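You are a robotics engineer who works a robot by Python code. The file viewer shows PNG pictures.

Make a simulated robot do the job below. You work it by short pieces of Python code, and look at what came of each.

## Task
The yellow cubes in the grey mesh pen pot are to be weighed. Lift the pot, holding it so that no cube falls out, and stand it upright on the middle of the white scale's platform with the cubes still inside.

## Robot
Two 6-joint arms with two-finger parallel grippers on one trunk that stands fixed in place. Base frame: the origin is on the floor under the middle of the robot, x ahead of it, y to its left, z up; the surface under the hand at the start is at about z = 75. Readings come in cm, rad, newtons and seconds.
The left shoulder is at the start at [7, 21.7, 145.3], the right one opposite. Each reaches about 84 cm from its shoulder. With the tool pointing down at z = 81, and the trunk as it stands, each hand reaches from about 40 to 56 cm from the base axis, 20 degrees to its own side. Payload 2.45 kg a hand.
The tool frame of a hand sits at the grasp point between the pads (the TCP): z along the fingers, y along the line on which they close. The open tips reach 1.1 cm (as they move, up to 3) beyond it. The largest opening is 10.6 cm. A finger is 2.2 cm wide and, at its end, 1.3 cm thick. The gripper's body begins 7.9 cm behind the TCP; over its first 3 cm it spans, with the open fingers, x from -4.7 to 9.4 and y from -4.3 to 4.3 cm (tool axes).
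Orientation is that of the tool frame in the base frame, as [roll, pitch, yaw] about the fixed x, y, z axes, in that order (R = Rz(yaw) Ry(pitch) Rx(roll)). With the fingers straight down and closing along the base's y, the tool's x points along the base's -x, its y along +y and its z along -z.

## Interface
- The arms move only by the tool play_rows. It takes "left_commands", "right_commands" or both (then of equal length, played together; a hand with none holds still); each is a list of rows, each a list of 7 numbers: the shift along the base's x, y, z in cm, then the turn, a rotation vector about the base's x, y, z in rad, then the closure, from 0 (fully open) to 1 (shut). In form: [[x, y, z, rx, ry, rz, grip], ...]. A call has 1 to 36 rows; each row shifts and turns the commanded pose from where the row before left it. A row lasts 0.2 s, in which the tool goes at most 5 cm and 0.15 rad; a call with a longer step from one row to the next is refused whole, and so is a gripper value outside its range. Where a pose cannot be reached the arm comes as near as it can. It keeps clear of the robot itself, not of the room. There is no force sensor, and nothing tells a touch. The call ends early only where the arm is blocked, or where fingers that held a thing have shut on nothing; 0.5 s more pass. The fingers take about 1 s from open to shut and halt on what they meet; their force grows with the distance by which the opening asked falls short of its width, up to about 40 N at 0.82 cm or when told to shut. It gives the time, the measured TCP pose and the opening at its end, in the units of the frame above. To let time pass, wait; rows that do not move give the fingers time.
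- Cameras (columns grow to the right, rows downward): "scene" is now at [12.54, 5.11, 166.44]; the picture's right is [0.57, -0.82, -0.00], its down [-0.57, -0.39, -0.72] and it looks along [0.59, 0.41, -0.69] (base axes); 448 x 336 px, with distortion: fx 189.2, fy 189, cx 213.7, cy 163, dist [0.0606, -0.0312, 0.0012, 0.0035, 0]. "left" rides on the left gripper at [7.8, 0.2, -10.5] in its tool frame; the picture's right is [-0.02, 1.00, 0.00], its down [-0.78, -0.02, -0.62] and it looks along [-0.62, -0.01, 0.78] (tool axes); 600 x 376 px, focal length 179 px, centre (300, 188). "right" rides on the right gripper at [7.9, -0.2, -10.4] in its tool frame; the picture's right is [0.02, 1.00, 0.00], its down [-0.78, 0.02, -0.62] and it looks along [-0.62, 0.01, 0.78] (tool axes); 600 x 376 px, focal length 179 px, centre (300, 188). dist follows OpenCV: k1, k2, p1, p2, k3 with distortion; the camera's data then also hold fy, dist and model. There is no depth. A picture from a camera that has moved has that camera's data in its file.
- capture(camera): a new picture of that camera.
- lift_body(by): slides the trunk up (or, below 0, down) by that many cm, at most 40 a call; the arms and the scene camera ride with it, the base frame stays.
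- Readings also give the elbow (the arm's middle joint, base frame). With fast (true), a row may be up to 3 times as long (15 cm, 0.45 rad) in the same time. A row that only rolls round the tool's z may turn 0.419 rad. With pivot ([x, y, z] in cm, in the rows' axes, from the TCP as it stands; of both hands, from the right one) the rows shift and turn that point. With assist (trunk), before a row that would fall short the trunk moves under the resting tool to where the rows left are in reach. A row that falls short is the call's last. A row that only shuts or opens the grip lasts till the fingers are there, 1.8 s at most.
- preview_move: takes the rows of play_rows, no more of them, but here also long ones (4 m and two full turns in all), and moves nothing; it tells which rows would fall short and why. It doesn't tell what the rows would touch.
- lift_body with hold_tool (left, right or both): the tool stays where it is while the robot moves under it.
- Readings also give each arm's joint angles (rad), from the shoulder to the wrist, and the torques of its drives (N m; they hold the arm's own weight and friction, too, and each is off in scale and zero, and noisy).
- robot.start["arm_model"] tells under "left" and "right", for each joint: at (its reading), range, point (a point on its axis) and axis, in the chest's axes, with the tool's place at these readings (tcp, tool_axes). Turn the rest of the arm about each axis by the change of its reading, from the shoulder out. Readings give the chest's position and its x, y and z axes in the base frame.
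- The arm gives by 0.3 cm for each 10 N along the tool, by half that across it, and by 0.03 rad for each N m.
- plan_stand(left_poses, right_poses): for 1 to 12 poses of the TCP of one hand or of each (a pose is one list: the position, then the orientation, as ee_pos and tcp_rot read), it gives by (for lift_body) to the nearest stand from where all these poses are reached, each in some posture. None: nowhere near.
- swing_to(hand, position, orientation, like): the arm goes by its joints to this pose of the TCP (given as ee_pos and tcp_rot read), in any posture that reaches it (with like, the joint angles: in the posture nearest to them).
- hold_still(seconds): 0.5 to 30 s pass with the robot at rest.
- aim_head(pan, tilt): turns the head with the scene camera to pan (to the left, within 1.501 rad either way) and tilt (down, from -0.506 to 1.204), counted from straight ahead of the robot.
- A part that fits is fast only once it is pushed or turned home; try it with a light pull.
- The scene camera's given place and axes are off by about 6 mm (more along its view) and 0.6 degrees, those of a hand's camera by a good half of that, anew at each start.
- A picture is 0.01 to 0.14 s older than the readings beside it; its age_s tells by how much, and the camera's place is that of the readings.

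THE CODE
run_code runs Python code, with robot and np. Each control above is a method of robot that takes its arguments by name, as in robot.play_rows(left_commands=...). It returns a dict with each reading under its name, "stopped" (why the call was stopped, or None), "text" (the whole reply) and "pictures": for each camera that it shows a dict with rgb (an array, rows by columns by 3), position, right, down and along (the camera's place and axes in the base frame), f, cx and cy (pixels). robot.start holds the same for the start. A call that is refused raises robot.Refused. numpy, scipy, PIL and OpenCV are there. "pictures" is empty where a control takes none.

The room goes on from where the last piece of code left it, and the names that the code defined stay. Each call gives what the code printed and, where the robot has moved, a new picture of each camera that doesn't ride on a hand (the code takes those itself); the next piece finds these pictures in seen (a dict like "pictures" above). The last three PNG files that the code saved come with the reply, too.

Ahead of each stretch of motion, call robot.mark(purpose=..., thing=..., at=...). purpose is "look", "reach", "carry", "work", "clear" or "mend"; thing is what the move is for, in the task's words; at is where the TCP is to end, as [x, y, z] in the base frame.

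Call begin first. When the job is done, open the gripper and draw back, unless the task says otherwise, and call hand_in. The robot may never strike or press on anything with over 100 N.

Request:
begin()

```text
The code runs in /workdir/runs/start0.
time_s: 0.0
left_ee_pos: [34.79, 49.47, 100.51]
left_tcp_rot: [-3.139, -0.003, -3.141]
left_width: 10.61
left_joint angles: [-0.538, 1.375, 0.0, 1.709, 1.299, -1.065, 0.154]
left_joint torques: [6.5, 10.67, 0.76, 1.72, -0.02, 0.01, 0.13]
left_elbow: [6.7, 50.83, 138.84]
right_ee_pos: [53.2, -21.6, 102.72]
right_tcp_rot: [-3.139, -0.003, -3.141]
right_width: 10.61
right_joint angles: [0.389, 0.0, 0.0, 1.449, 0.0, -1.836, 0.0]
right_joint torques: [10.95, 0.4, -0.72, 9.44, 0.02, 0.01, -0.09]
right_elbow: [20.99, -21.77, 118.69]
trunk travel left (down, up): [-92.5, 1.5]
chest position: [0.39, 0.24, 145.17]
chest axes: [[1.0, 0.0, -0.0024], [0.0, 1.0, -0.0013], [0.0024, 0.0013, 1.0]]
head pan, tilt: [0.6, 0.764]
at 0 s; pictures: scene
```

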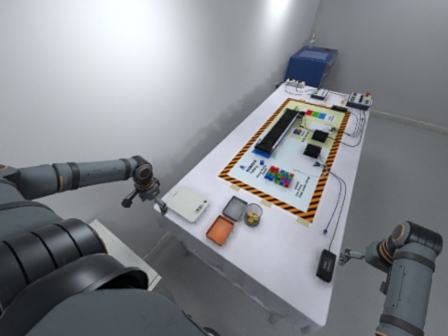

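```python
from PIL import Image
import cv2
print(robot.start.keys())
print(robot.start['arm_model'])
def save(p,name,s=2,crop=None):
    im=Image.fromarray(p['rgb'])
    if crop: im=im.crop(crop)
    im=im.resize((int(im.width*s),int(im.height*s)),Image.BICUBIC); im.save(name)
P={}
for c in ['scene','left','right']:
    r=robot.capture(camera=c); P[c]=r['pictures'][c]
    print(c,{k:v for k,v in P[c].items() if k!='rgb'})
save(P['scene'],'s.png',7,(140,150,300,270))
save(P['left'],'l.png',2);save(P['right'],'r.png',2)
```

```text
dict_keys(['stopped', 'text', 'time_s', 'left_ee_pos', 'left_tcp_rot', 'left_width', 'left_joint angles', 'left_joint torques', 'left_elbow', 'right_ee_pos', 'right_tcp_rot', 'right_width', 'right_joint angles', 'right_joint torques', 'right_elbow', 'trunk travel left (down, up)', 'chest position', 'chest axes', 'head pan, tilt', 'pictures', 'arm_model'])
{'left': {'at': [-0.53704, 1.37514, 0.0, 1.70868, 1.29783, -1.06465, 0.15429], 'range': [[-1.15192, 2.96706], [-0.40143, 2.56563], [0.0, 0.0], [0.03491, 2.51327], [-2.86234, 2.86234], [-2.00713, 0.95993], [-3.00197, 3.00197]], 'point': [[6.65, 14.57, 0.08], [6.65, 21.48, 0.09], [5.77, 30.24, -1.39], [6.25, 50.68, -6.36], [15.24, 52.17, -12.02], [34.22, 49.22, -22.59], [34.24, 49.23, -28.09]], 'axis': [[0.0, -1.0, -0.0013], [0.8604, 0.0007, -0.5096], [0.0, 0.0, 0.0], [-0.4998, -0.1933, -0.8443], [-0.8659, 0.1342, 0.4819], [-0.1542, -0.988, -0.0019], [-0.0035, -0.0013, 1.0]], 'slides': [False, False, False, False, False, False, False], 'tcp': [34.3, 49.25, -44.29], 'tool_axes': [[-1.0, 0.0005, -0.0035], [0.0005, 1.0, 0.0013], [0.0035, 0.0013, -1.0]]}, 'right': {'at': [0.38868, 0.0007, 0.0, 1.44827, 0.0007, -1.83556, 0.0], 'range': [[-1.15192, 2.96706], [-0.40143, 2.56563], [0.0, 0.0], [0.03491,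 2.51327], [-2.86234, 2.86234], [-2.00713, 0.95993], [-3.00197, 3.00197]], 'point': [[6.65, -14.96, 0.04], [6.65, -21.86, 0.03], [10.05, -21.86, -8.22], [20.73, -21.84, -26.35], [31.46, -21.85, -26.47], [52.6, -21.86, -20.65], [52.62, -21.85, -26.15]], 'axis': [[0.0, -1.0, -0.0013], [-0.9245, 0.0005, -0.3813], [0.0, 0.0, 0.0], [-0.0002, -1.0, -0.0007], [0.9641, -0.0004, 0.2654], [0.0, -1.0, -0.0015], [0.0038, 0.0015, -1.0]], 'slides': [False, False, False, False, False, False, False], 'tcp': [52.68, -21.82, -42.35], 'tool_axes': [[-1.0, 0.0, -0.0038], [0.0, 1.0, 0.0015], [0.0038, 0.0015, -1.0]]}}
scene {'position': array([ 12.54,   5.11, 166.44]), 'right': array([ 5.651e-01, -8.250e-01, -3.000e-04]), 'down': array([-0.5728, -0.3921, -0.7198]), 'along': array([ 0.5938,  0.407 , -0.6941]), 'f': 189.2, 'cx': 213.7, 'cy': 163.0, 'fy': 189.0, 'dist': array([ 0.0606, -0.0312,  0.0012,  0.0035,  0.    ]), 'model': 'radial', 'age_s': 0.019}
left {'position': array([ 26.92,  49.71, 111.08]), 'right': array([2.290e-02, 9.998e-01, 1.000e-04]), 'down': array([ 0.7838, -0.018 ,  0.6207]), 'along': array([ 0.6206, -0.014 , -0.784 ]), 'f': 179.4, 'cx': 300.0, 'cy': 188.0, 'age_s': 0.019}
right {'position': array([ 45.43, -21.79, 112.86]), 'right': array([-0.0225,  0.9998, -0.0022]), 'down': array([0.7844, 0.0189, 0.6201]), 'along': array([ 0.62  ,  0.0123, -0.7846]), 'f': 179.4, 'cx': 300.0, 'cy': 188.0, 'age_s': 0.045}
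at 0 s; pictures: s.png, l.png, r.png
```

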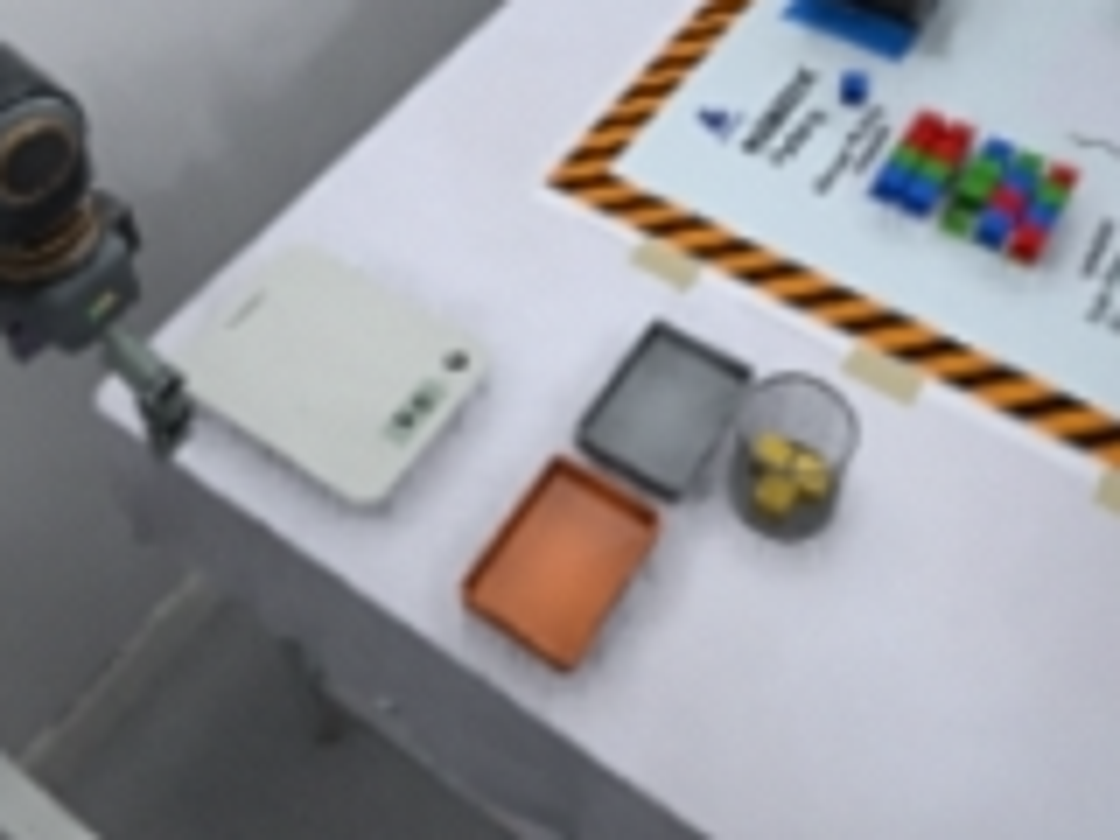

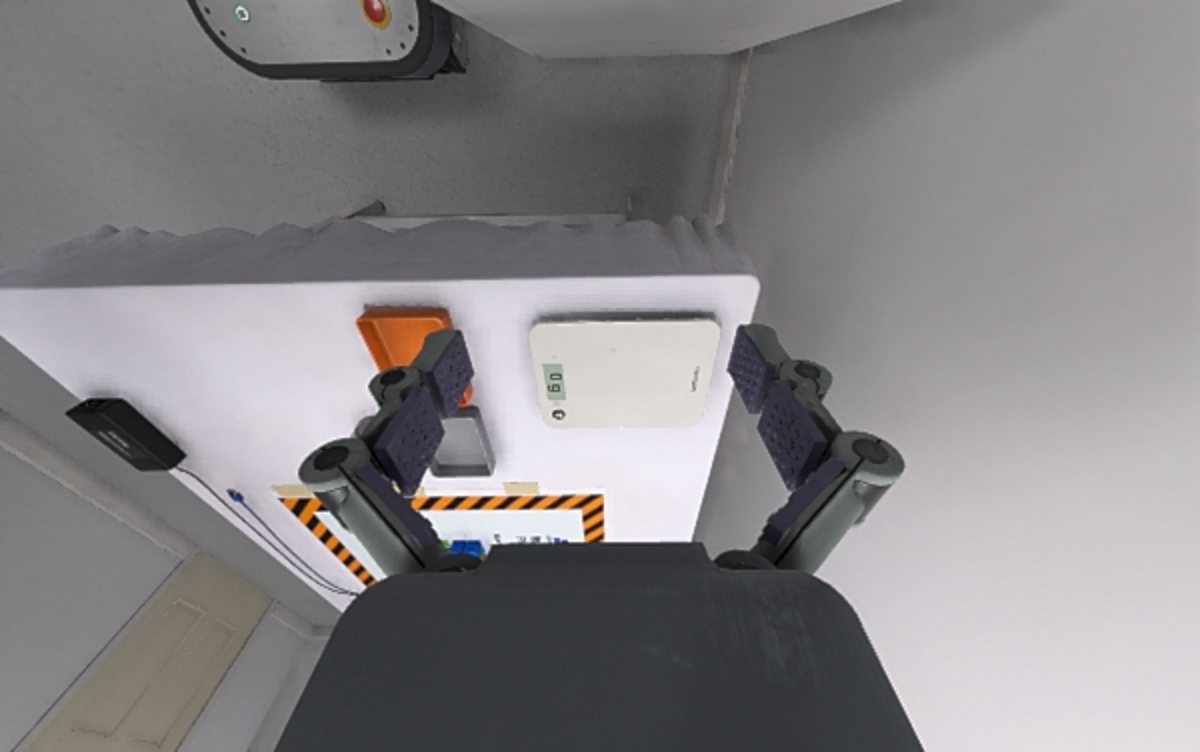

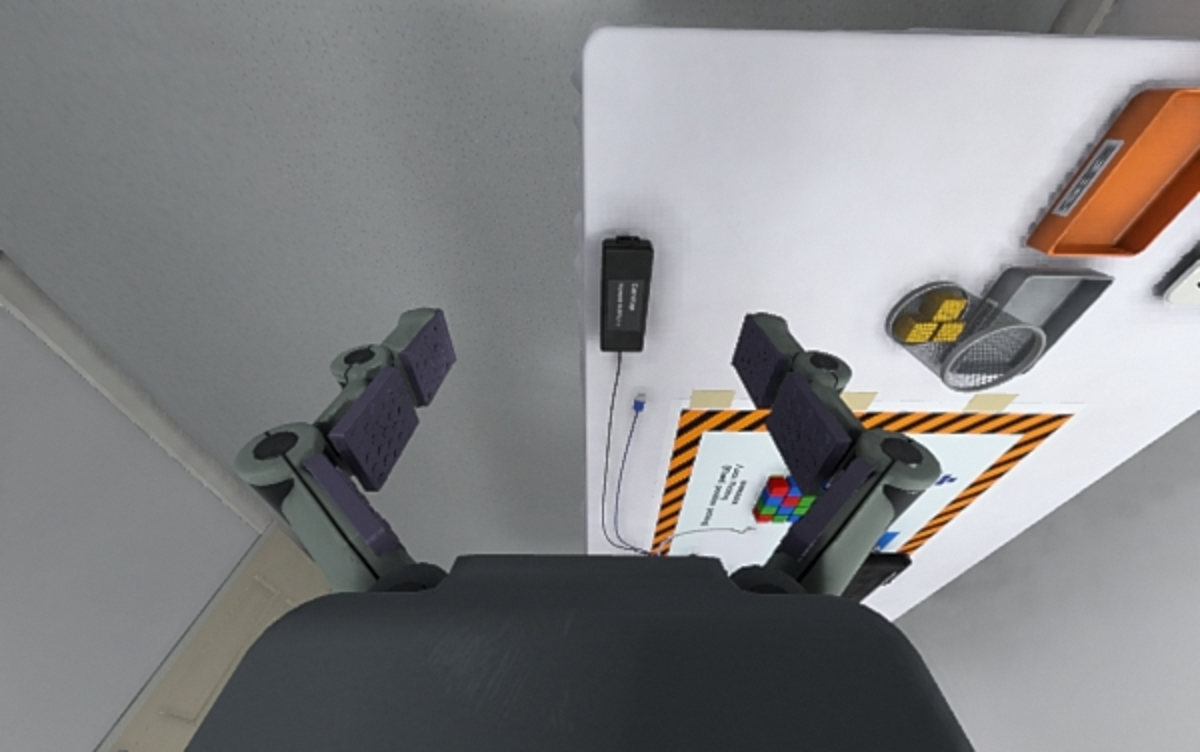

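```python
def ray(p,u,v):
    if 'dist' in p:
        K=np.array([[p['f'],0,p['cx']],[0,p['fy'],p['cy']],[0,0,1]])
        x,y=cv2.undistortPoints(np.array([[[u,v]]],float),K,np.array(p['dist']))[0,0]
    else: x,y=(u-p['cx'])/p['f'],(v-p['cy'])/p['f']
    d=p['right']*x+p['down']*y+p['along']; return d/np.linalg.norm(d)
def onz(p,u,v,z):
    d=ray(p,u,v); return p['position']+d*(z-p['position'][2])/d[2]
def proj(p,X):
    X=np.atleast_2d(X)-p['position']
    c=np.stack([X@p['right'],X@p['down'],X@p['along']],1)
    K=np.array([[p['f'],0,p['cx']],[0,p.get('fy',p['f']),p['cy']],[0,0,1]])
    return cv2.projectPoints(c,np.zeros(3),np.zeros(3),K,np.array(p.get('dist',np.zeros(5)),float))[0][:,0]
def tri(obs):
    A=np.zeros((3,3));b=np.zeros(3)
    for p,u,v in obs:
        d=ray(p,u,v);M=np.eye(3)-np.outer(d,d);A+=M;b+=M@p['position']
    X=np.linalg.solve(A,b)
    return X,[np.round(proj(p,X)[0]-[u,v],1) for p,u,v in obs]
save(P['scene'],'s.png',20,(230,190,280,240))
save(P['right'],'r.png',10,(430,120,540,210))
save(P['left'],'l.png',8,(250,140,380,230))
```

```text
at 0 s; pictures: s.png, r.png, l.png
```

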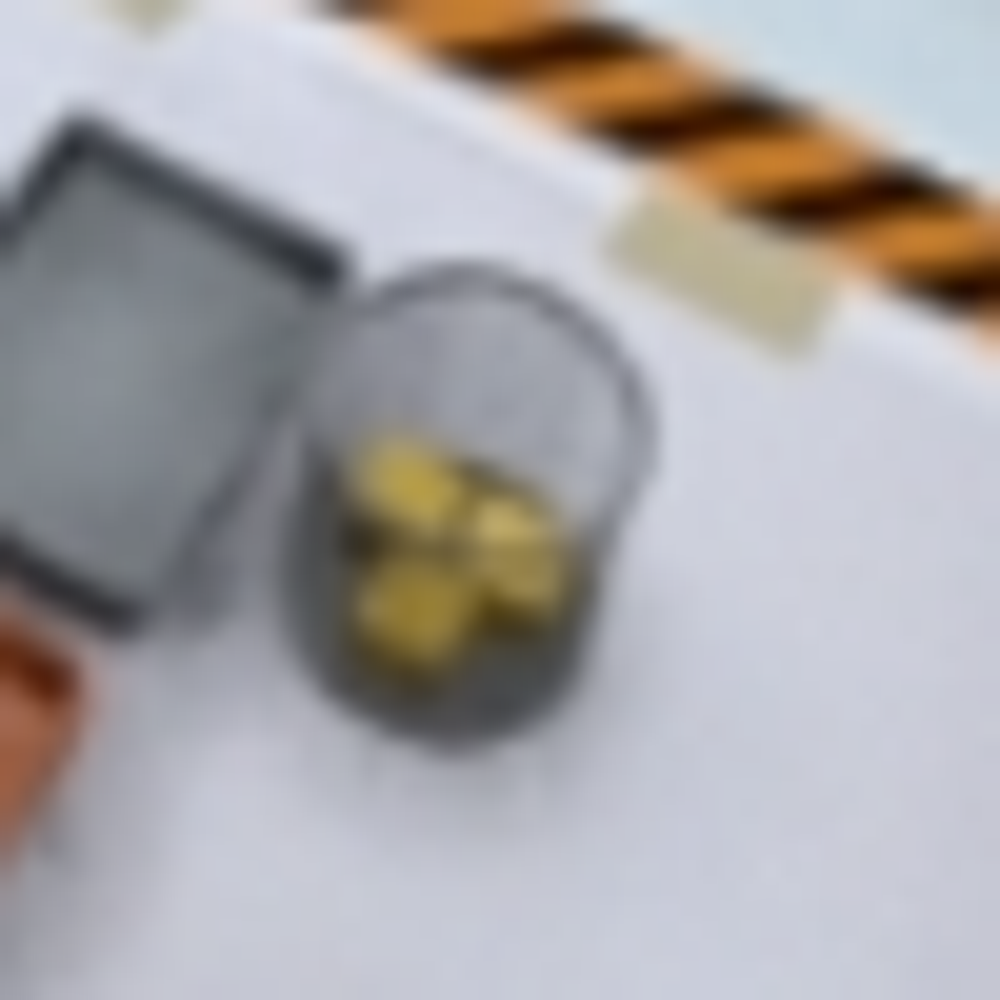

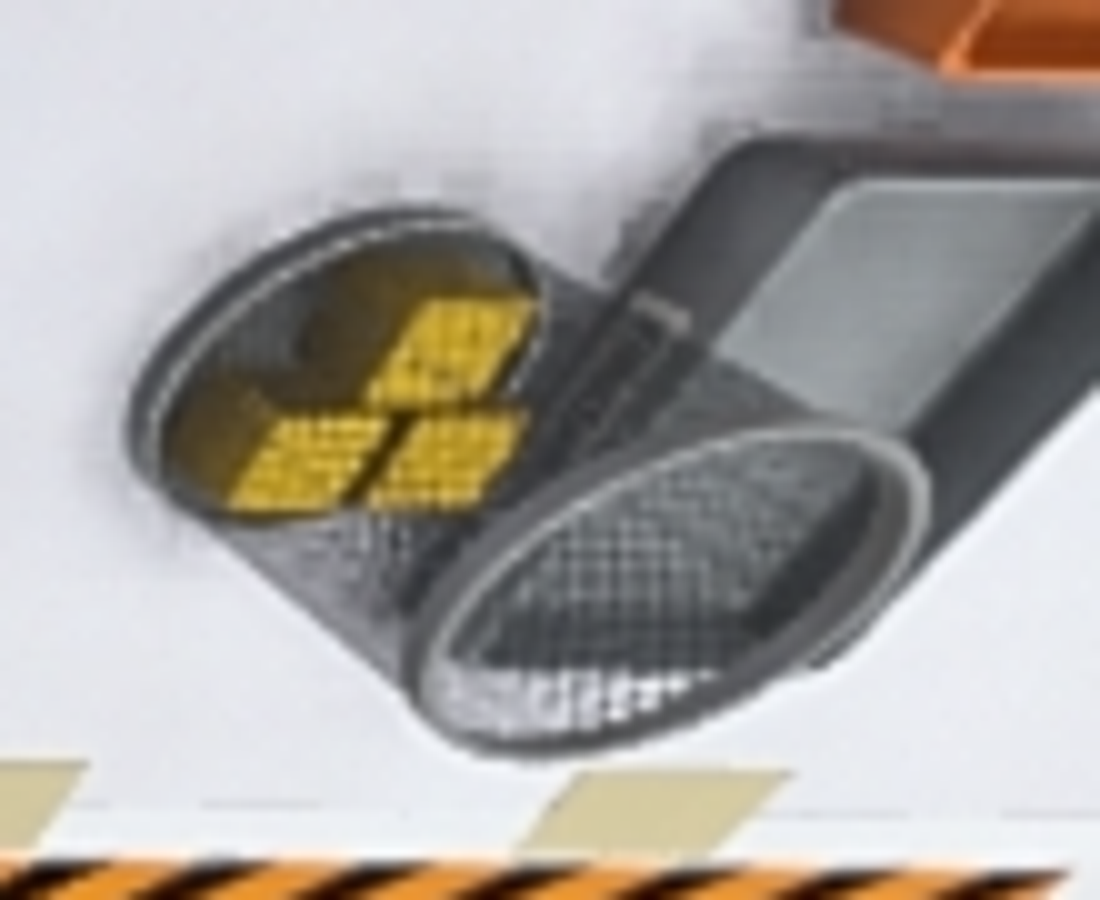

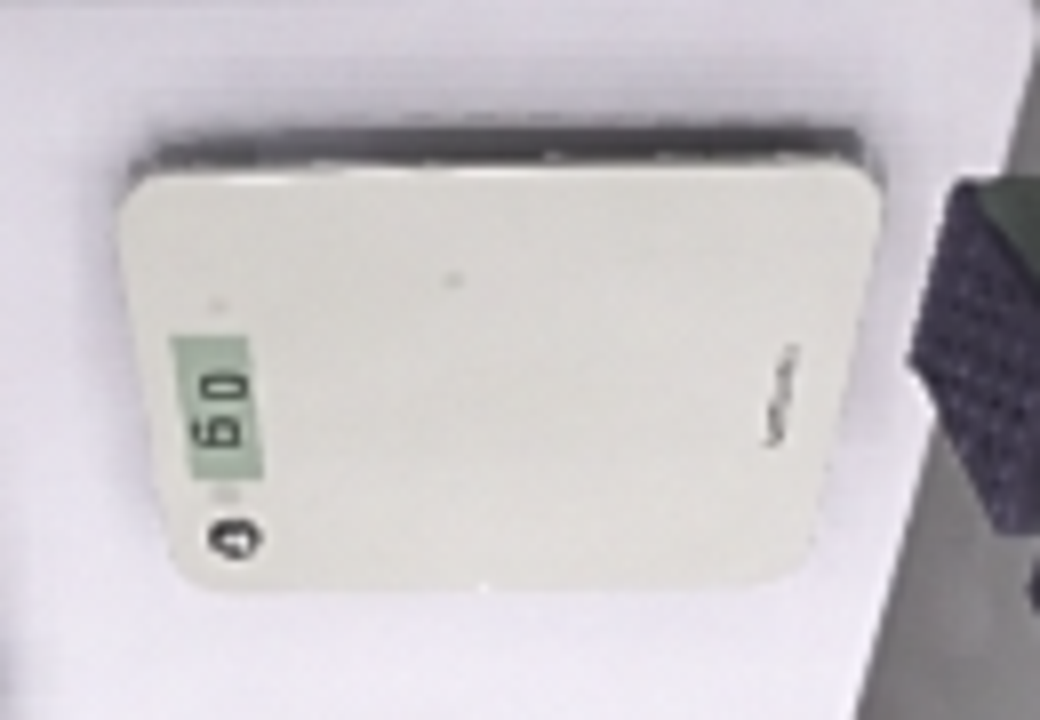

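```python
from scipy.optimize import least_squares
def cr(pts,x0,y0,s): return [(x0+a/s,y0+b/s) for a,b in pts]
rimS=cr([(470,270),(380,290),(560,300),(630,370),(648,430),(625,510),(320,340),(298,420)],230,190,20)
rimR=cr([(420,690),(450,600),(540,515),(650,455),(790,425),(880,440),(925,500),(900,580),(800,665),(680,725),(540,755),(460,740)],430,120,10)
botS=cr([(460,748),(370,728),(300,650),(285,570),(550,710),(598,620)],230,190,20)
botR=cr([(128,430),(150,360),(230,275),(330,220),(420,205),(490,220),(150,490)],430,120,10)
def fit(obs,x0,fixz=None):
    def res(q):
        z=q[3] if fixz is None else fixz
        return [np.linalg.norm(onz(p,u,v,z)[:2]-q[:2])-q[2] for p,pts in obs for u,v in pts]
    r=least_squares(res,x0); return r.x.round(2),np.round(r.fun,2)
print(fit([(P['scene'],rimS),(P['right'],rimR)],[50,15,4,85]))
print(fit([(P['scene'],botS),(P['right'],botR)],[50,15,4,75]))
for z in (84,85,86):
    print(z,fit([(P['right'],rimR)],[50,15,4],z)[0],fit([(P['scene'],rimS)],[50,15,4],z)[0])
print(fit([(P['right'],botR)],[50,15,4],75),fit([(P['scene'],botS)],[50,15,4],75))
# scale
print('btn',tri([(P['scene'],140+457/7,150+360/7),(P['left'],250+235/8,140+540/8)]))
print('logo',tri([(P['scene'],140+247/7,150+310/7),(P['left'],250+782/8,140+398/8)]))
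print('mat corner',tri([(P['scene'],140+546/7,150+182/7),(P['left'],604/2,494/2),(P['right'],1075/2,414/2)]))
for z in (76.5,77,77.5):
    print(z,[onz(P['left'],u,v,z).round(1) for u,v in cr([(110,176),(890,163),(800,590),(180,590)],250,140,8)])
    print(z,[onz(P['scene'],u,v,z).round(1) for u,v in cr([(370,512),(160,370),(300,238),(495,350)],140,150,7)])
print('grey tray',[onz(P['scene'],u,v,78).round(1) for u,v in cr([(658,318),(755,370),(675,500),(574,440)],140,150,7)])
print('orange tray',[onz(P['scene'],u,v,78).round(1) for u,v in cr([(558,452),(665,513),(570,675),(460,595)],140,150,7)])
```

```text
(array([65.87, 17.94,  4.29, 83.57]), array([ 0.5 ,  0.1 ,  0.56,  0.42,  0.18, -0.22, -0.1 , -0.17, -0.28,
       -0.05,  0.09,  0.14,  0.03, -0.  ,  0.06,  0.16, -0.12, -0.36,
       -0.49, -0.45]))
(array([ -7.32, -10.01,  53.42, 115.52]), array([-1.13, -1.07, -0.02,  1.23, -0.28,  1.29, -0.24, -0.12,  0.04,
        0.16,  0.22,  0.24, -0.32]))
84 [65.3  17.38  4.12] [66.15 17.92  4.2 ]
85 [64.61 16.02  3.97] [65.5  17.77  4.15]
86 [63.92 14.67  3.83] [64.85 17.61  4.1 ]
(array([-15894.04, -29114.18,  33213.73]), array([-0.03, -1.33, -1.78, -1.12,  0.26,  1.97,  2.02])) (array([-53423.12, -25542.02,  59280.57]), array([-2.02, -1.85,  0.03,  2.27, -0.6 ,  2.16]))
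btn (array([60.36547432, 43.61562919, 77.27048338]), [array([0. , 0.4]), array([0.4, 0.7])])
logo (array([54.54179838, 60.74610723, 77.42270617]), [array([0. , 0.3]), array([0.5, 0.6])])
mat corner (array([81.64012832, 49.28045129, 74.92404858]), [array([-0.2,  0.9]), array([ 0.4, -0.1]), array([0.1, 2. ])])
76.5 [array([46.8, 41.3, 76.5]), array([46.9, 62.7, 76.5]), array([63.7, 62.8, 76.5]), array([63.2, 41.3, 76.5])]
76.5 [array([46.8, 41.6, 76.5]), array([46.9, 63.2, 76.5]), array([63.5, 63. , 76.5]), array([63.5, 42.1, 76.5])]
77 [array([46.5, 41.4, 77. ]), array([46.6, 62.5, 77. ]), array([63.2, 62.6, 77. ]), array([62.7, 41.4, 77. ])]
77 [array([46.6, 41.4, 77. ]), array([46.7, 62.9, 77. ]), array([63.2, 62.7, 77. ]), array([63.2, 41.9, 77. ])]
77.5 [array([46.2, 41.5, 77.5]), array([46.3, 62.3, 77.5]), array([62.7, 62.4, 77.5]), array([62.2, 41.5, 77.5])]
77.5 [array([46.4, 41.2, 77.5]), array([46.5, 62.5, 77.5]), array([62.9, 62.3, 77.5]), array([62.9, 41.7, 77.5])]
grey tray [array([72.7, 32.4, 78. ]), array([72.7, 23.6, 78. ]), array([59.5, 23.4, 78. ]), array([59.4, 32. , 78. ])]
orange tray [array([57.9, 32.4, 78. ]), array([58.2, 23.4, 78. ]), array([44.7, 22.9, 78. ]), array([44.9, 32. , 78. ])]
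at 0 s; pictures: none, as the robot has not moved
```

```python
print(fit([(P['right'],botR)],[65,18,4],75),fit([(P['scene'],botS)],[65,18,4],75))
def overlay(p,circles,crop,s,name,pts=[]):
    im=np.array(Image.fromarray(p['rgb']).crop(crop).resize(((crop[2]-crop[0])*s,(crop[3]-crop[1])*s),Image.BICUBIC))
    a=np.linspace(0,2*np.pi,60)
    for x,y,r,z in circles:
        uv=(proj(p,np.stack([x+r*np.cos(a),y+r*np.sin(a),z+0*a],1))-crop[:2])*s
        cv2.polylines(im,[uv.astype(np.int32)],True,(255,0,0),1)
    for X in pts:
        uv=(proj(p,np.array(X,float))[0]-crop[:2])*s
        cv2.drawMarker(im,(int(uv[0]),int(uv[1])),(0,200,0),cv2.MARKER_CROSS,14,1)
    Image.fromarray(im).save(name)
C=[(65.3,17.4,4.15,84),(65.3,17.4,4.1,75)]
overlay(P['right'],C,(430,120,540,210),10,'r.png');overlay(P['scene'],C,(230,190,280,240),16,'s.png')
from scipy.spatial.transform import Rotation as Ro
def Rtool(az,down,flip=False):
    # fingers point along azimuth az, 'down' rad under the horizontal; closing line horizontal
    z=np.array([np.cos(az)*np.cos(down),np.sin(az)*np.cos(down),-np.sin(down)])
    y=np.array([-np.sin(az),np.cos(az),0])*(-1 if flip else 1)
    return Ro.from_matrix(np.stack([np.cross(y,z),y,z],1))
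print(Rtool(0,np.pi/2).as_euler('xyz'))
for dn in (90,75,60,45,30):
  for az in (-60,-30,0,30):
    e=list(Rtool(np.radians(az),np.radians(dn)).as_euler('xyz'))
    try:
        r=robot.plan_stand(left_poses=[[65.5,17.6,82]+e,[54.6,52,84.3]+e])
        print(dn,az,r['text'][:200])
    except robot.Refused as ex: print(ex)
```

```text
(array([65.02, 16.77,  4.07]), array([-0.04,  0.  ,  0.01,  0.03, -0.04,  0.01,  0.02])) (array([66.32, 17.7 ,  4.03]), array([ 0.01,  0.14, -0.03, -0.05, -0.18,  0.11]))
[3.14159265 0.         3.14159265]
90 -60 by: -40.0
90 -30 by: -40.0
90 0 by: -40.0
90 30 by: -40.0
75 -60 by: -40.0
75 -30 by: -40.0
75 0 by: -40.0
75 30 by: -40.0
60 -60 by: -40.0
60 -30 by: -40.0
60 0 by: -30.0
60 30 by: -40.0
45 -60 by: None
45 -30 by: -40.0
45 0 by: -30.0
45 30 by: -70.0
30 -60 by: None
30 -30 by: -30.0
30 0 by: -20.0
30 30 by: -80.0
at 0 s; pictures: scene, r.png, s.png
```

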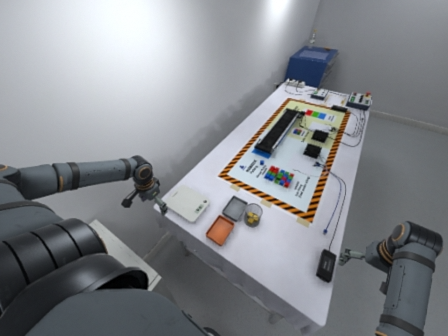

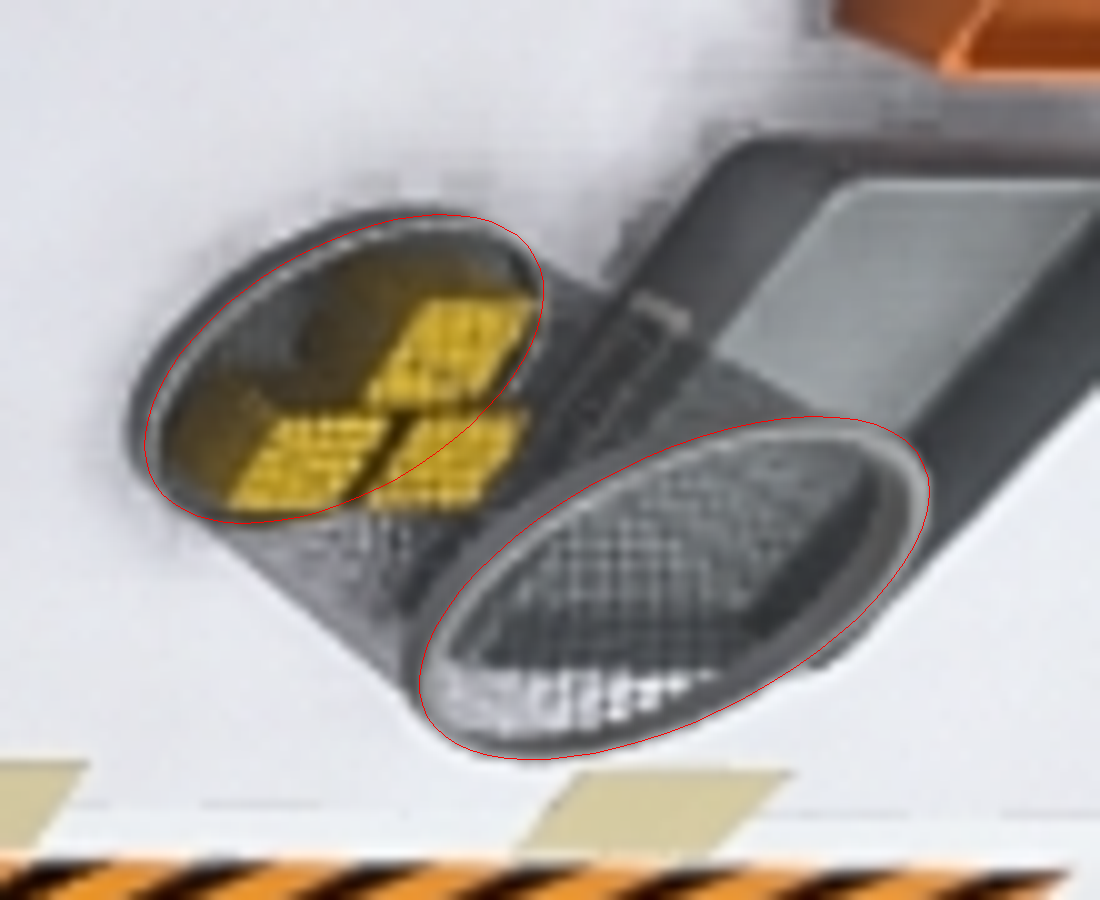

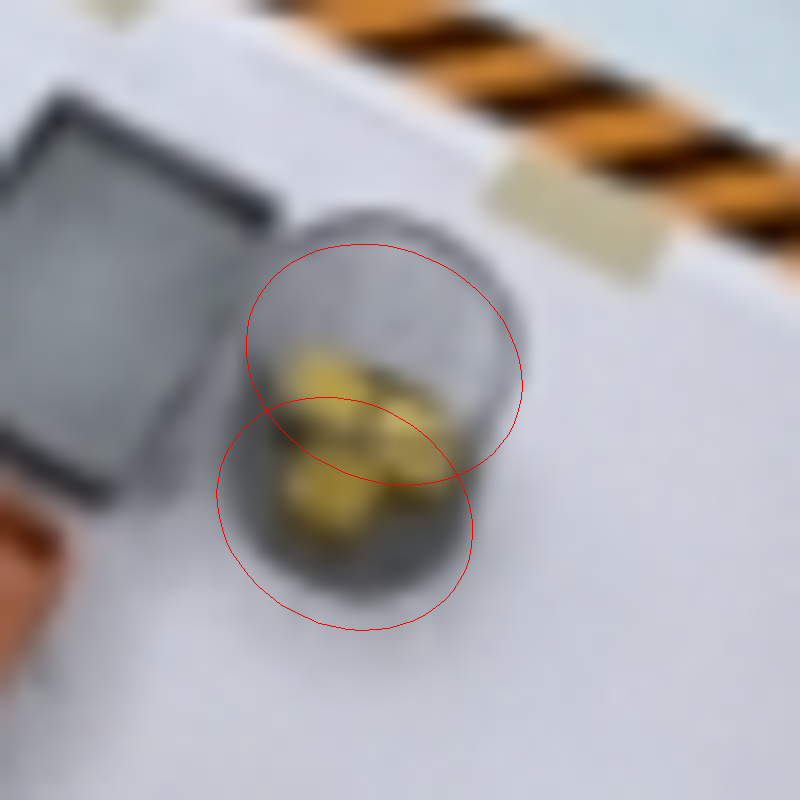

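```python
AM=robot.start['arm_model']
ch0=np.array(robot.start['chest position']);CA=np.array(robot.start['chest axes']).T
def fk(h,q,dz=0):
    m=AM[h];R=np.eye(3);t=np.zeros(3);pts=[]
    for i in range(7):
        p=np.array(m['point'][i]);a=np.array(m['axis'][i])
        pts.append(R@p+t)
        if np.linalg.norm(a)==0: continue
        Ri=Ro.from_rotvec(a/np.linalg.norm(a)*(q[i]-m['at'][i])).as_matrix()
        t=t+R@(p-Ri@p);R=R@Ri
    c=ch0+[0,0,dz]
    return CA@(R@m['tcp']+t)+c, CA@R@np.array(m['tool_axes']).T, [CA@p+c for p in pts]
idx=[0,1,3,4,5,6]
def ik(h,X,R,dz,q0):
    rg=np.array(AM[h]['range'])[idx]
    def full(x):
        q=np.zeros(7);q[idx]=x;return q
    def res(x):
        p,r,_=fk(h,full(x),dz);return np.r_[p-X,20*Ro.from_matrix(r@R.as_matrix().T).as_rotvec()]
    r=least_squares(res,np.clip(np.array(q0)[idx],rg[:,0]+1e-3,rg[:,1]-1e-3),bounds=(rg[:,0],rg[:,1]))
    return full(r.x),np.linalg.norm(r.fun)
qL=np.array(robot.start['left_joint angles']);print(fk('left',qL)[:2])
R0=Ro.from_euler('xyz',robot.start['left_tcp_rot']);X0=np.array(robot.start['left_ee_pos'])
def track(h,q,wps,dz0,n=8):
    out=[]
    for (Xa,Ra,da),(Xb,Rb,db) in zip(wps[:-1],wps[1:]):
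        rv=(Rb*Ra.inv()).as_rotvec();me=0;mj=0;m5=9
        for s in np.linspace(0,1,n+1)[1:]:
            qn,e=ik(h,np.array(Xa)*(1-s)+np.array(Xb)*s,Ro.from_rotvec(rv*s)*Ra,da+(db-da)*s,q)
            me=max(me,e);mj=max(mj,abs(qn-q).max());q=qn;m5=min(m5,abs(q[5]))
        out.append((q.round(2),round(me,2),round(mj,2),fk(h,q,db)[2][3].round(0)))
    return out
for dn,az,dz in [(90,0,-30),(75,0,-25),(60,0,-15),(60,0,-20),(60,0,-25),(60,-15,-20),(60,15,-20),(50,0,-15),(45,0,-15)]:
    R=Rtool(np.radians(az),np.radians(dn))
    print(dn,az,dz)
    for o in track('left',qL,[(X0,R0,0),(X0,R0,dz),([60,17.4,93],R,dz),([65.5,17.4,81.5],R,dz),([65,17.4,90],R,dz),([54.6,52,90],R,dz),([54.6,52,83.8],R,dz)],0): print('   ',*o)
```

```text
(array([ 34.53004309,  49.39462425, 100.70590147]), array([[-1.00000900e+00,  4.23878844e-04, -3.01303081e-04],
       [ 4.16582754e-04,  1.00000096e+00, -1.23838245e-03],
       [ 3.00133575e-04, -1.24025530e-03, -1.00000988e+00]]))
90 0 -30
    [ 0.21  1.57  0.    1.74  1.63 -1.94  0.18] 5.05 0.2 [ 10.  51. 116.]
    [ 0.87 -0.11  0.    1.25 -0.1  -2.01  0.03] 7.48 0.69 [31. 18. 98.]
    [ 0.98 -0.08  0.    0.75 -0.04 -1.73  0.06] 3.0 0.1 [ 33.  19. 101.]
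    [ 1.03 -0.08  0.    0.92 -0.05 -1.95  0.05] 0.0 0.03 [ 34.  19. 103.]
    [ 0.83  0.68  0.    1.06  0.48 -1.97 -0.34] 1.57 0.12 [ 26.  40. 102.]
    [ 0.74  0.66  0.    1.    0.49 -1.83 -0.35] 0.0 0.02 [ 25.  40. 100.]
75 0 -25
    [ 0.05  1.57  0.    1.74  1.6  -1.81  0.17] 5.04 0.2 [ 10.  51. 120.]
    [ 0.61 -0.13  0.    1.58 -0.13 -1.92 -0.  ] 3.0 0.59 [26. 18. 98.]
    [ 0.67 -0.09  0.    1.1  -0.08 -1.51  0.04] 0.0 0.08 [28. 19. 99.]
    [ 0.73 -0.1   0.    1.28 -0.09 -1.74  0.03] 0.0 0.03 [ 29.  19. 100.]
    [ 0.46  0.85  0.    1.32  0.82 -1.6  -0.18] 0.0 0.13 [ 18.  44. 104.]
    [ 0.41  0.78  0.    1.24  0.77 -1.47 -0.23] 0.0 0.02 [ 18.  43. 102.]
60 0 -15
    [-0.26  1.57  0.    1.74  1.54 -1.48  0.17] 4.33 0.2 [ 10.  51. 129.]
    [ 0.28 -0.15  0.    1.66 -0.14 -1.42 -0.01] 2.66 0.57 [ 18.  17. 103.]
    [ 0.45 -0.09  0.    1.07 -0.11 -1.    0.05] 0.0 0.1 [ 23.  19. 105.]
    [ 0.43 -0.11  0.    1.36 -0.11 -1.27  0.02] 0.0 0.05 [ 22.  18. 105.]
    [ 0.13  0.86  0.    1.35  0.95 -1.03 -0.2 ] 0.0 0.14 [ 12.  44. 111.]
    [ 0.17  0.74  0.    1.17  0.89 -0.94 -0.33] 0.0 0.03 [ 14.  42. 109.]
60 0 -20
    [-0.11  1.57  0.    1.74  1.57 -1.65  0.17] 4.94 0.2 [ 10.  51. 125.]
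    [ 0.34 -0.16  0.    1.75 -0.16 -1.56 -0.03] 3.32 0.42 [20. 17. 99.]
    [ 0.44 -0.1   0.    1.24 -0.11 -1.16  0.04] 0.0 0.08 [ 22.  19. 100.]
    [ 0.47 -0.12  0.    1.47 -0.12 -1.41  0.01] 0.0 0.03 [ 23.  18. 100.]
    [ 0.11  0.98  0.    1.45  1.02 -1.1  -0.11] 0.0 0.15 [ 12.  46. 109.]
    [ 0.13  0.84  0.    1.32  0.94 -1.02 -0.22] 0.0 0.02 [ 13.  44. 106.]
60 0 -25
    [ 0.05  1.57  0.    1.74  1.6  -1.81  0.17] 5.04 0.2 [ 10.  51. 120.]
    [ 0.42 -0.17  0.    1.8  -0.17 -1.7  -0.04] 3.47 0.47 [22. 17. 95.]
    [ 0.46 -0.11  0.    1.37 -0.11 -1.3   0.02] 0.0 0.07 [23. 18. 95.]
    [ 0.52 -0.13  0.    1.54 -0.13 -1.54  0.  ] 0.0 0.03 [24. 18. 96.]
    [ 0.12  1.09  0.    1.53  1.11 -1.15 -0.04] 0.0 0.17 [ 12.  48. 107.]
    [ 0.11  0.95  0.    1.43  1.01 -1.08 -0.13] 0.0 0.02 [ 12.  46. 103.]
60 -15 -20
    [-0.11  1.57  0.    1.74  1.57 -1.65  0.17] 4.94 0.2 [ 10.  51. 125.]
    [ 0.35 -0.06  0.    1.74  0.08 -1.58 -0.24] 3.34 0.42 [20. 20. 98.]
    [ 0.45 -0.03  0.    1.23  0.1  -1.17 -0.27] 0.0 0.08 [ 23.  21. 100.]
    [ 0.48 -0.04  0.    1.46  0.09 -1.42 -0.24] 0.0 0.03 [ 23.  20. 100.]
    [ 0.18  0.97  0.    1.34  1.19 -1.14 -0.5 ] 0.0 0.15 [ 13.  46. 109.]
    [ 0.2   0.84  0.    1.19  1.12 -1.07 -0.62] 0.0 0.02 [ 14.  44. 106.]
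60 15 -20
    [-0.11  1.57  0.    1.74  1.57 -1.65  0.17] 4.94 0.2 [ 10.  51. 125.]
    [ 0.35 -0.26  0.    1.71 -0.38 -1.55  0.19] 3.28 0.49 [20. 14. 99.]
    [ 0.46 -0.16  0.    1.2  -0.32 -1.17  0.35] 0.0 0.08 [ 23.  17. 100.]
    [ 0.48 -0.19  0.    1.43 -0.33 -1.41  0.28] 0.0 0.03 [ 23.  16. 101.]
    [ 0.11  0.93  0.    1.52  0.81 -1.14  0.25] 0.0 0.16 [ 12.  46. 108.]
    [ 0.12  0.8   0.    1.39  0.71 -1.04  0.16] 0.0 0.02 [ 12.  43. 105.]
50 0 -15
    [-0.26  1.57  0.    1.74  1.54 -1.48  0.17] 4.33 0.2 [ 10.  51. 129.]
    [ 0.16 -0.16  0.    1.75 -0.15 -1.21 -0.03] 2.97 0.43 [ 15.  17. 102.]
    [ 0.34 -0.1   0.    1.17 -0.12 -0.81  0.05] 0.0 0.09 [ 20.  19. 103.]
    [ 0.31 -0.12  0.    1.46 -0.13 -1.08  0.01] 0.0 0.04 [ 19.  18. 103.]
    [-0.03  0.93  0.    1.41  1.06 -0.76 -0.18] 0.0 0.18 [  9.  46. 112.]
    [ 0.04  0.77  0.    1.22  1.03 -0.7  -0.38] 0.0 0.03 [ 11.  42. 109.]
45 0 -15
    [-0.26  1.57  0.    1.74  1.54 -1.48  0.17] 4.33 0.2 [ 10.  51. 129.]
    [ 0.1  -0.17  0.    1.78 -0.15 -1.09 -0.04] 3.12 0.45 [ 13.  17. 101.]
    [ 0.29 -0.1   0.    1.19 -0.13 -0.7   0.06] 0.0 0.09 [ 18.  19. 103.]
    [ 0.26 -0.12  0.    1.49 -0.13 -0.97  0.01] 0.0 0.05 [ 17.  18. 102.]
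    [-0.1   0.95  0.    1.43  1.11 -0.62 -0.2 ] 0.0 0.21 [  8.  46. 113.]
    [-0.01  0.78  0.    1.23  1.12 -0.58 -0.44] 0.0 0.03 [ 10.  43. 109.]
at 0 s; pictures: none, as the robot has not moved
```

```python
save(P['left'],'l.png',8,(350,150,470,300))
for dn,az,dz in [(60,0,-10),(60,0,-12),(60,0,-13),(55,0,-12)]:
    R=Rtool(np.radians(az),np.radians(dn))
    print(dn,az,dz)
    for o in track('left',qL,[(X0+[0,0,dz],R0,dz),([59,17.4,92],R,dz),([65.5,17.4,81.3],R,dz),([65,17.4,90],R,dz),([54.6,52,90],R,dz),([54.6,52,83.6],R,dz),([48,52,95],R,dz)],0): print('   ',*o)
```

```text
60 0 -10
    [ 0.21 -0.13  0.    1.57 -0.13 -1.26 -0.  ] 0.0 0.28 [ 16.  18. 107.]
    [ 0.51 -0.08  0.    0.81 -0.11 -0.8   0.08] 0.0 0.14 [ 24.  19. 111.]
    [ 0.42 -0.1   0.    1.22 -0.11 -1.12  0.04] 0.0 0.07 [ 22.  19. 109.]
    [ 0.16  0.76  0.    1.21  0.9  -0.96 -0.3 ] 0.0 0.13 [ 13.  42. 114.]
    [ 0.25  0.64  0.    0.95  0.88 -0.84 -0.48] 0.0 0.04 [ 16.  39. 113.]
    [-0.31  1.22  0.    1.58  1.2  -0.74  0.02] 0.0 0.13 [  7.  50. 125.]
60 0 -12
    [ 0.22 -0.14  0.    1.62 -0.14 -1.32 -0.01] 0.0 0.26 [ 16.  18. 105.]
    [ 0.48 -0.08  0.    0.92 -0.11 -0.88  0.07] 0.0 0.12 [ 23.  19. 108.]
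    [ 0.42 -0.1   0.    1.28 -0.11 -1.18  0.03] 0.0 0.06 [ 22.  19. 107.]
    [ 0.14  0.8   0.    1.27  0.92 -0.99 -0.26] 0.0 0.14 [ 13.  43. 113.]
    [ 0.21  0.67  0.    1.04  0.88 -0.88 -0.42] 0.0 0.03 [ 15.  40. 111.]
    [-0.4   1.37  0.    1.63  1.3  -0.66  0.09] 0.0 0.19 [  7.  51. 127.]
60 0 -13
    [ 0.22 -0.14  0.    1.65 -0.14 -1.34 -0.01] 0.0 0.26 [ 16.  17. 104.]
    [ 0.47 -0.09  0.    0.97 -0.11 -0.92  0.06] 0.0 0.11 [ 23.  19. 107.]
    [ 0.42 -0.11  0.    1.31 -0.11 -1.21  0.03] 0.0 0.05 [ 22.  19. 106.]
    [ 0.14  0.82  0.    1.29  0.93 -1.01 -0.24] 0.0 0.14 [ 13.  43. 113.]
    [ 0.2   0.69  0.    1.09  0.88 -0.9  -0.39] 0.0 0.03 [ 14.  41. 110.]
    [-0.55  1.57  0.    1.65  1.43 -0.5   0.16] 0.03 0.33 [ 10.  51. 131.]
55 0 -12
    [ 0.16 -0.15  0.    1.66 -0.14 -1.21 -0.01] 0.0 0.25 [ 15.  17. 105.]
    [ 0.42 -0.09  0.    0.98 -0.12 -0.79  0.07] 0.0 0.11 [ 22.  19. 107.]
    [ 0.36 -0.11  0.    1.34 -0.12 -1.09  0.03] 0.0 0.06 [ 20.  19. 107.]
    [ 0.07  0.83  0.    1.3   0.98 -0.86 -0.26] 0.0 0.15 [ 11.  44. 113.]
    [ 0.15  0.69  0.    1.08  0.96 -0.77 -0.45] 0.0 0.03 [ 13.  41. 111.]
    [-0.62  1.57  0.    1.65  1.37 -0.35  0.22] 0.23 0.31 [  9.  51. 131.]
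at 0 s; pictures: l.png
```

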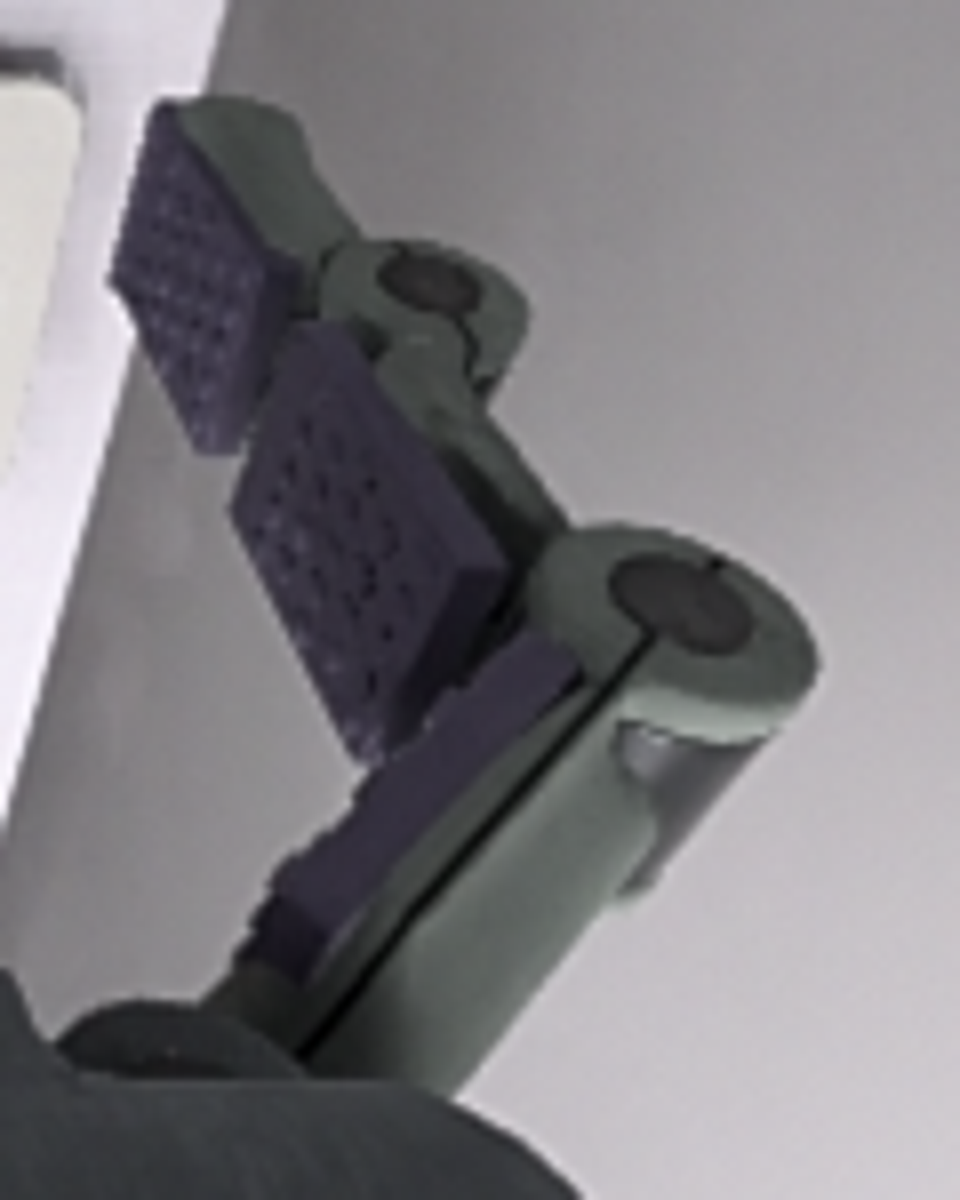

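```python
p=P['left'];o=R0.inv().apply(p['position']-X0)
for u,v in cr([(158,105),(108,278),(265,265),(200,452),(295,330),(230,510),(460,572),(360,760)],350,150,8):
    d=R0.inv().apply(ray(p,u,v));print((o+d*(5.3-o[1])/d[1]).round(2))
robot.mark(purpose='reach',thing='grey mesh pen pot',at=[34.8,49.5,88.5])
st=robot.lift_body(by=-12);print(st['text'])
Rg=Rtool(0,np.radians(60))
from scipy.interpolate import CubicSpline
def bez(ctrl,s):
    c=[np.array(x,float) for x in ctrl]
    while len(c)>1: c=[a*(1-s)+b*s for a,b in zip(c[:-1],c[1:])]
    return c[0]
def rows_for(st,ctrl,R1,n,grip):
    Xa=np.array(st['left_ee_pos']);Ra=Ro.from_euler('xyz',st['left_tcp_rot'])
    rv=(R1*Ra.inv()).as_rotvec() if R1 is not None else np.zeros(3)
    pts=np.array([bez([Xa]+ctrl,s) for s in np.linspace(0,1,400)])
    L=np.r_[0,np.cumsum(np.linalg.norm(np.diff(pts,axis=0),axis=1))]
    t=np.linspace(0,1,n+1);s=3*t**2-2*t**3
    W=np.stack([np.interp(s*L[-1],L,pts[:,k]) for k in range(3)],1)
    return [[*map(float,W[i+1]-W[i]),*map(float,rv*(s[i+1]-s[i])),grip] for i in range(n)],W
hover=np.array([65.5,17.4,81.5])-Rg.apply([0,0,10.5])
rows,W=rows_for(st,[[42,36,93],[54,18,94],hover],Rg,16,0)
print(W.round(1));print(robot.preview_move(left_commands=rows)['text'])
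P1={c:robot.capture(camera=c)['pictures'][c] for c in ['scene','left','right']}
save(P1['left'],'l.png',2);save(P1['right'],'r.png',2)
```

```text
[0.88 5.3  1.08]
[-1.27  5.3   1.23]
[ 1.    5.3  -1.56]
[-1.08  5.3  -1.52]
[ 0.91  5.3  -2.25]
[-1.04  5.3  -2.25]
[ 1.07  5.3  -4.76]
[-0.89  5.3  -4.75]
time_s: 2.1
left_ee_pos: [34.7, 49.47, 88.68]
left_tcp_rot: [-3.139, -0.003, -3.141]
left_width: 10.61
left_joint angles: [-0.543, 1.389, 0.0, 1.71, 1.311, -1.058, 0.157]
left_joint torques: [6.57, 10.88, 0.66, 1.38, 0.02, 0.06, 0.05]
left_elbow: [6.6, 50.75, 127.04]
right_ee_pos: [53.29, -21.48, 90.69]
right_tcp_rot: [-3.139, -0.003, -3.141]
right_width: 10.61
right_joint angles: [0.391, 0.0, 0.0, 1.449, -0.002, -1.84, 0.0]
right_joint torques: [10.65, 0.5, -0.62, 9.15, 0.04, 0.14, -0.05]
right_elbow: [21.05, -21.58, 106.96]
trunk travel left (down, up): [-80.5, 13.5]
chest position: [0.3, 0.1, 133.15]
chest axes: [[1.0, 0.0, -0.0023], [0.0, 1.0, -0.0013], [0.0023, 0.0013, 1.0]]
head pan, tilt: [0.6, 0.764]
[[34.7 49.5 88.7]
 [34.9 49.1 88.8]
 [35.5 47.9 89.2]
 [36.5 46.2 89.7]
 [37.9 43.9 90.2]
 [39.5 41.2 90.8]
 [41.3 38.2 91.4]
 [43.4 35.  91.9]
 [45.6 31.7 92.3]
 [47.9 28.5 92.5]
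 [50.3 25.5 92.6]
 [52.6 22.8 92.6]
 [54.9 20.6 92.3]
 [56.9 18.9 91.9]
 [58.7 17.9 91.3]
 [59.8 17.5 90.8]
 [60.2 17.4 90.6]]
every row is in reach
at 2 s; pictures: scene, l.png, r.png
```

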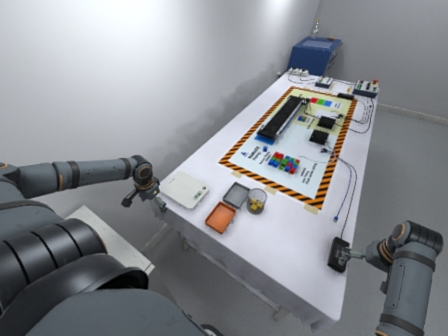

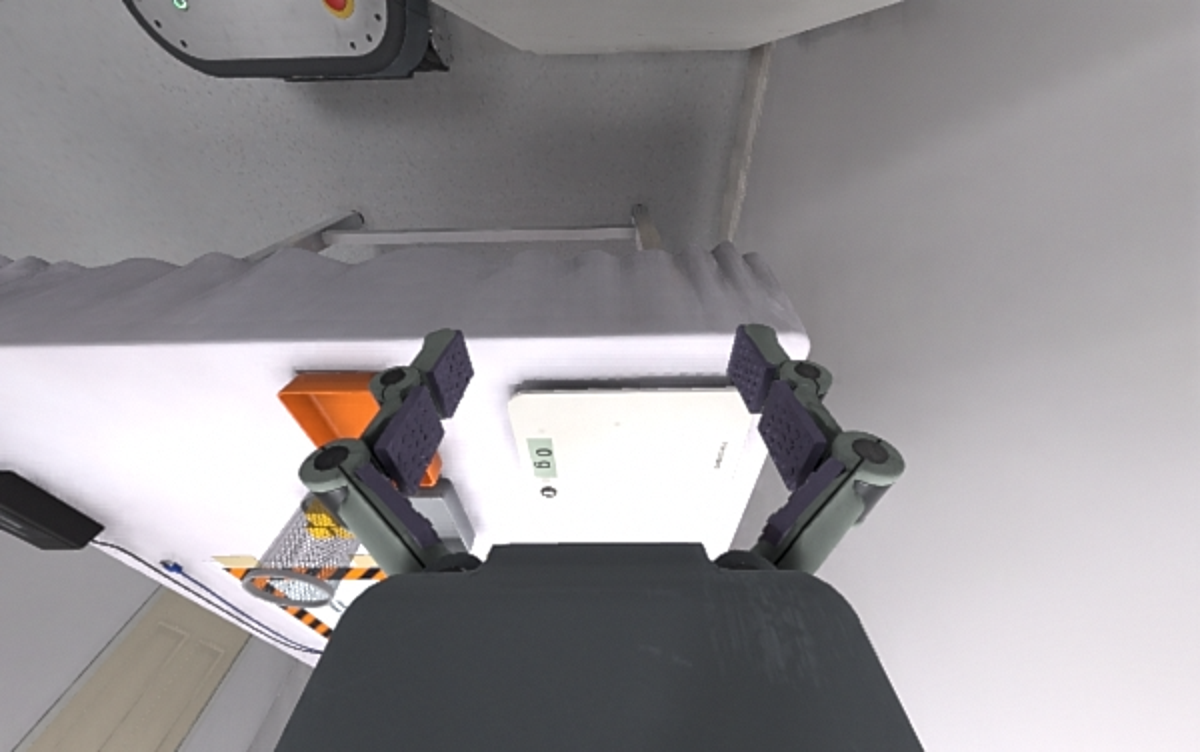

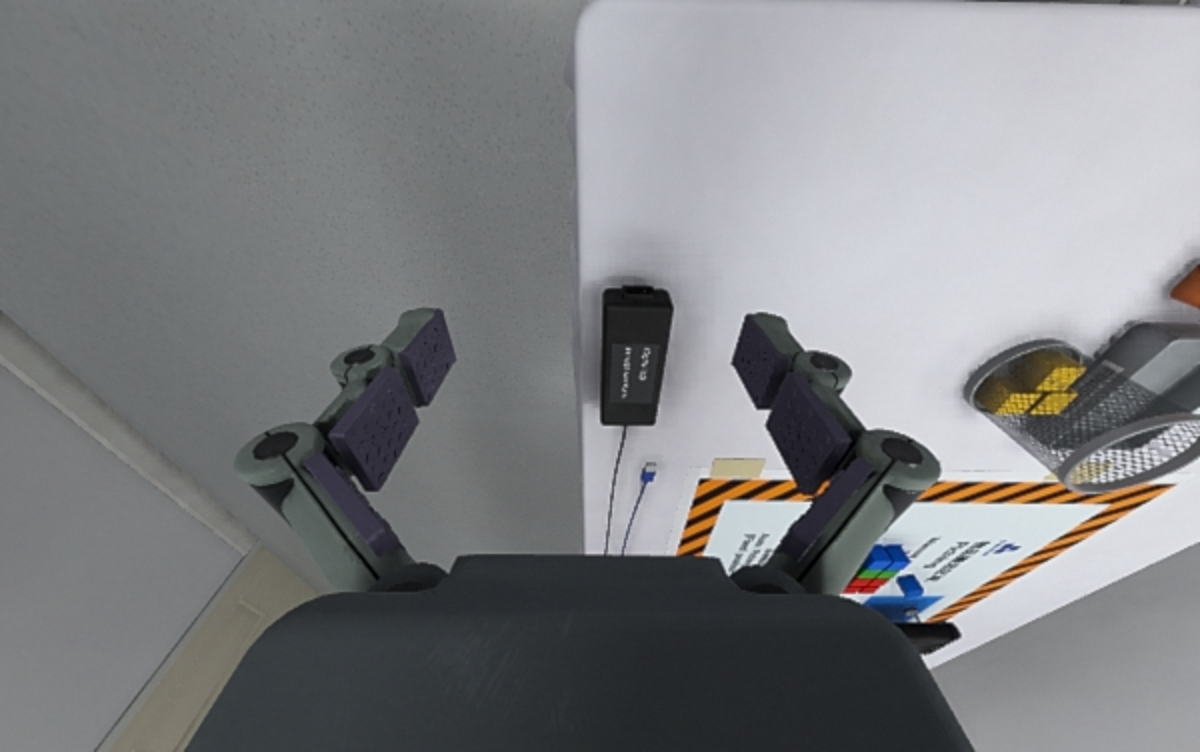

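```python
robot.mark(purpose='reach',thing='grey mesh pen pot',at=[float(x) for x in hover])
st=robot.play_rows(left_commands=rows);print(st['text'])
P2={c:robot.capture(camera=c)['pictures'][c] for c in ['scene','left','right']}
overlay(P2['left'],[(65.4,17.3,4.1,84.4),(65.4,17.3,4.05,75)],(150,40,450,300),4,'l.png')
save(P2['right'],'r.png',2)
```

```text
time_s: 6.5
left_ee_pos: [60.08, 17.35, 90.63]
left_tcp_rot: [3.14, 0.528, 3.138]
left_width: 10.61
left_joint angles: [0.237, -0.131, 0.0, 1.562, -0.131, -1.269, -0.002]
left_joint torques: [12.99, -2.09, 0.49, 8.01, -0.16, 1.06, 0.04]
left_elbow: [16.93, 17.9, 104.96]
right_ee_pos: [53.32, -21.8, 90.47]
right_tcp_rot: [-3.139, -0.003, -3.141]
right_width: 10.61
right_joint angles: [0.389, -0.002, 0.0, 1.452, -0.002, -1.84, 0.0]
right_joint torques: [10.81, 0.12, -0.56, 9.76, -0.01, 0.0, -0.06]
right_elbow: [20.85, -21.82, 106.6]
left joints allow a turn about the tool's z of: [2.967, -2.967]
trunk travel left (down, up): [-80.5, 13.5]
chest position: [0.45, -0.06, 133.04]
chest axes: [[1.0, 0.0, -0.003], [0.0, 1.0, 0.0002], [0.003, -0.0002, 1.0]]
head pan, tilt: [0.6, 0.764]
at 6 s; pictures: scene, l.png, r.png
```

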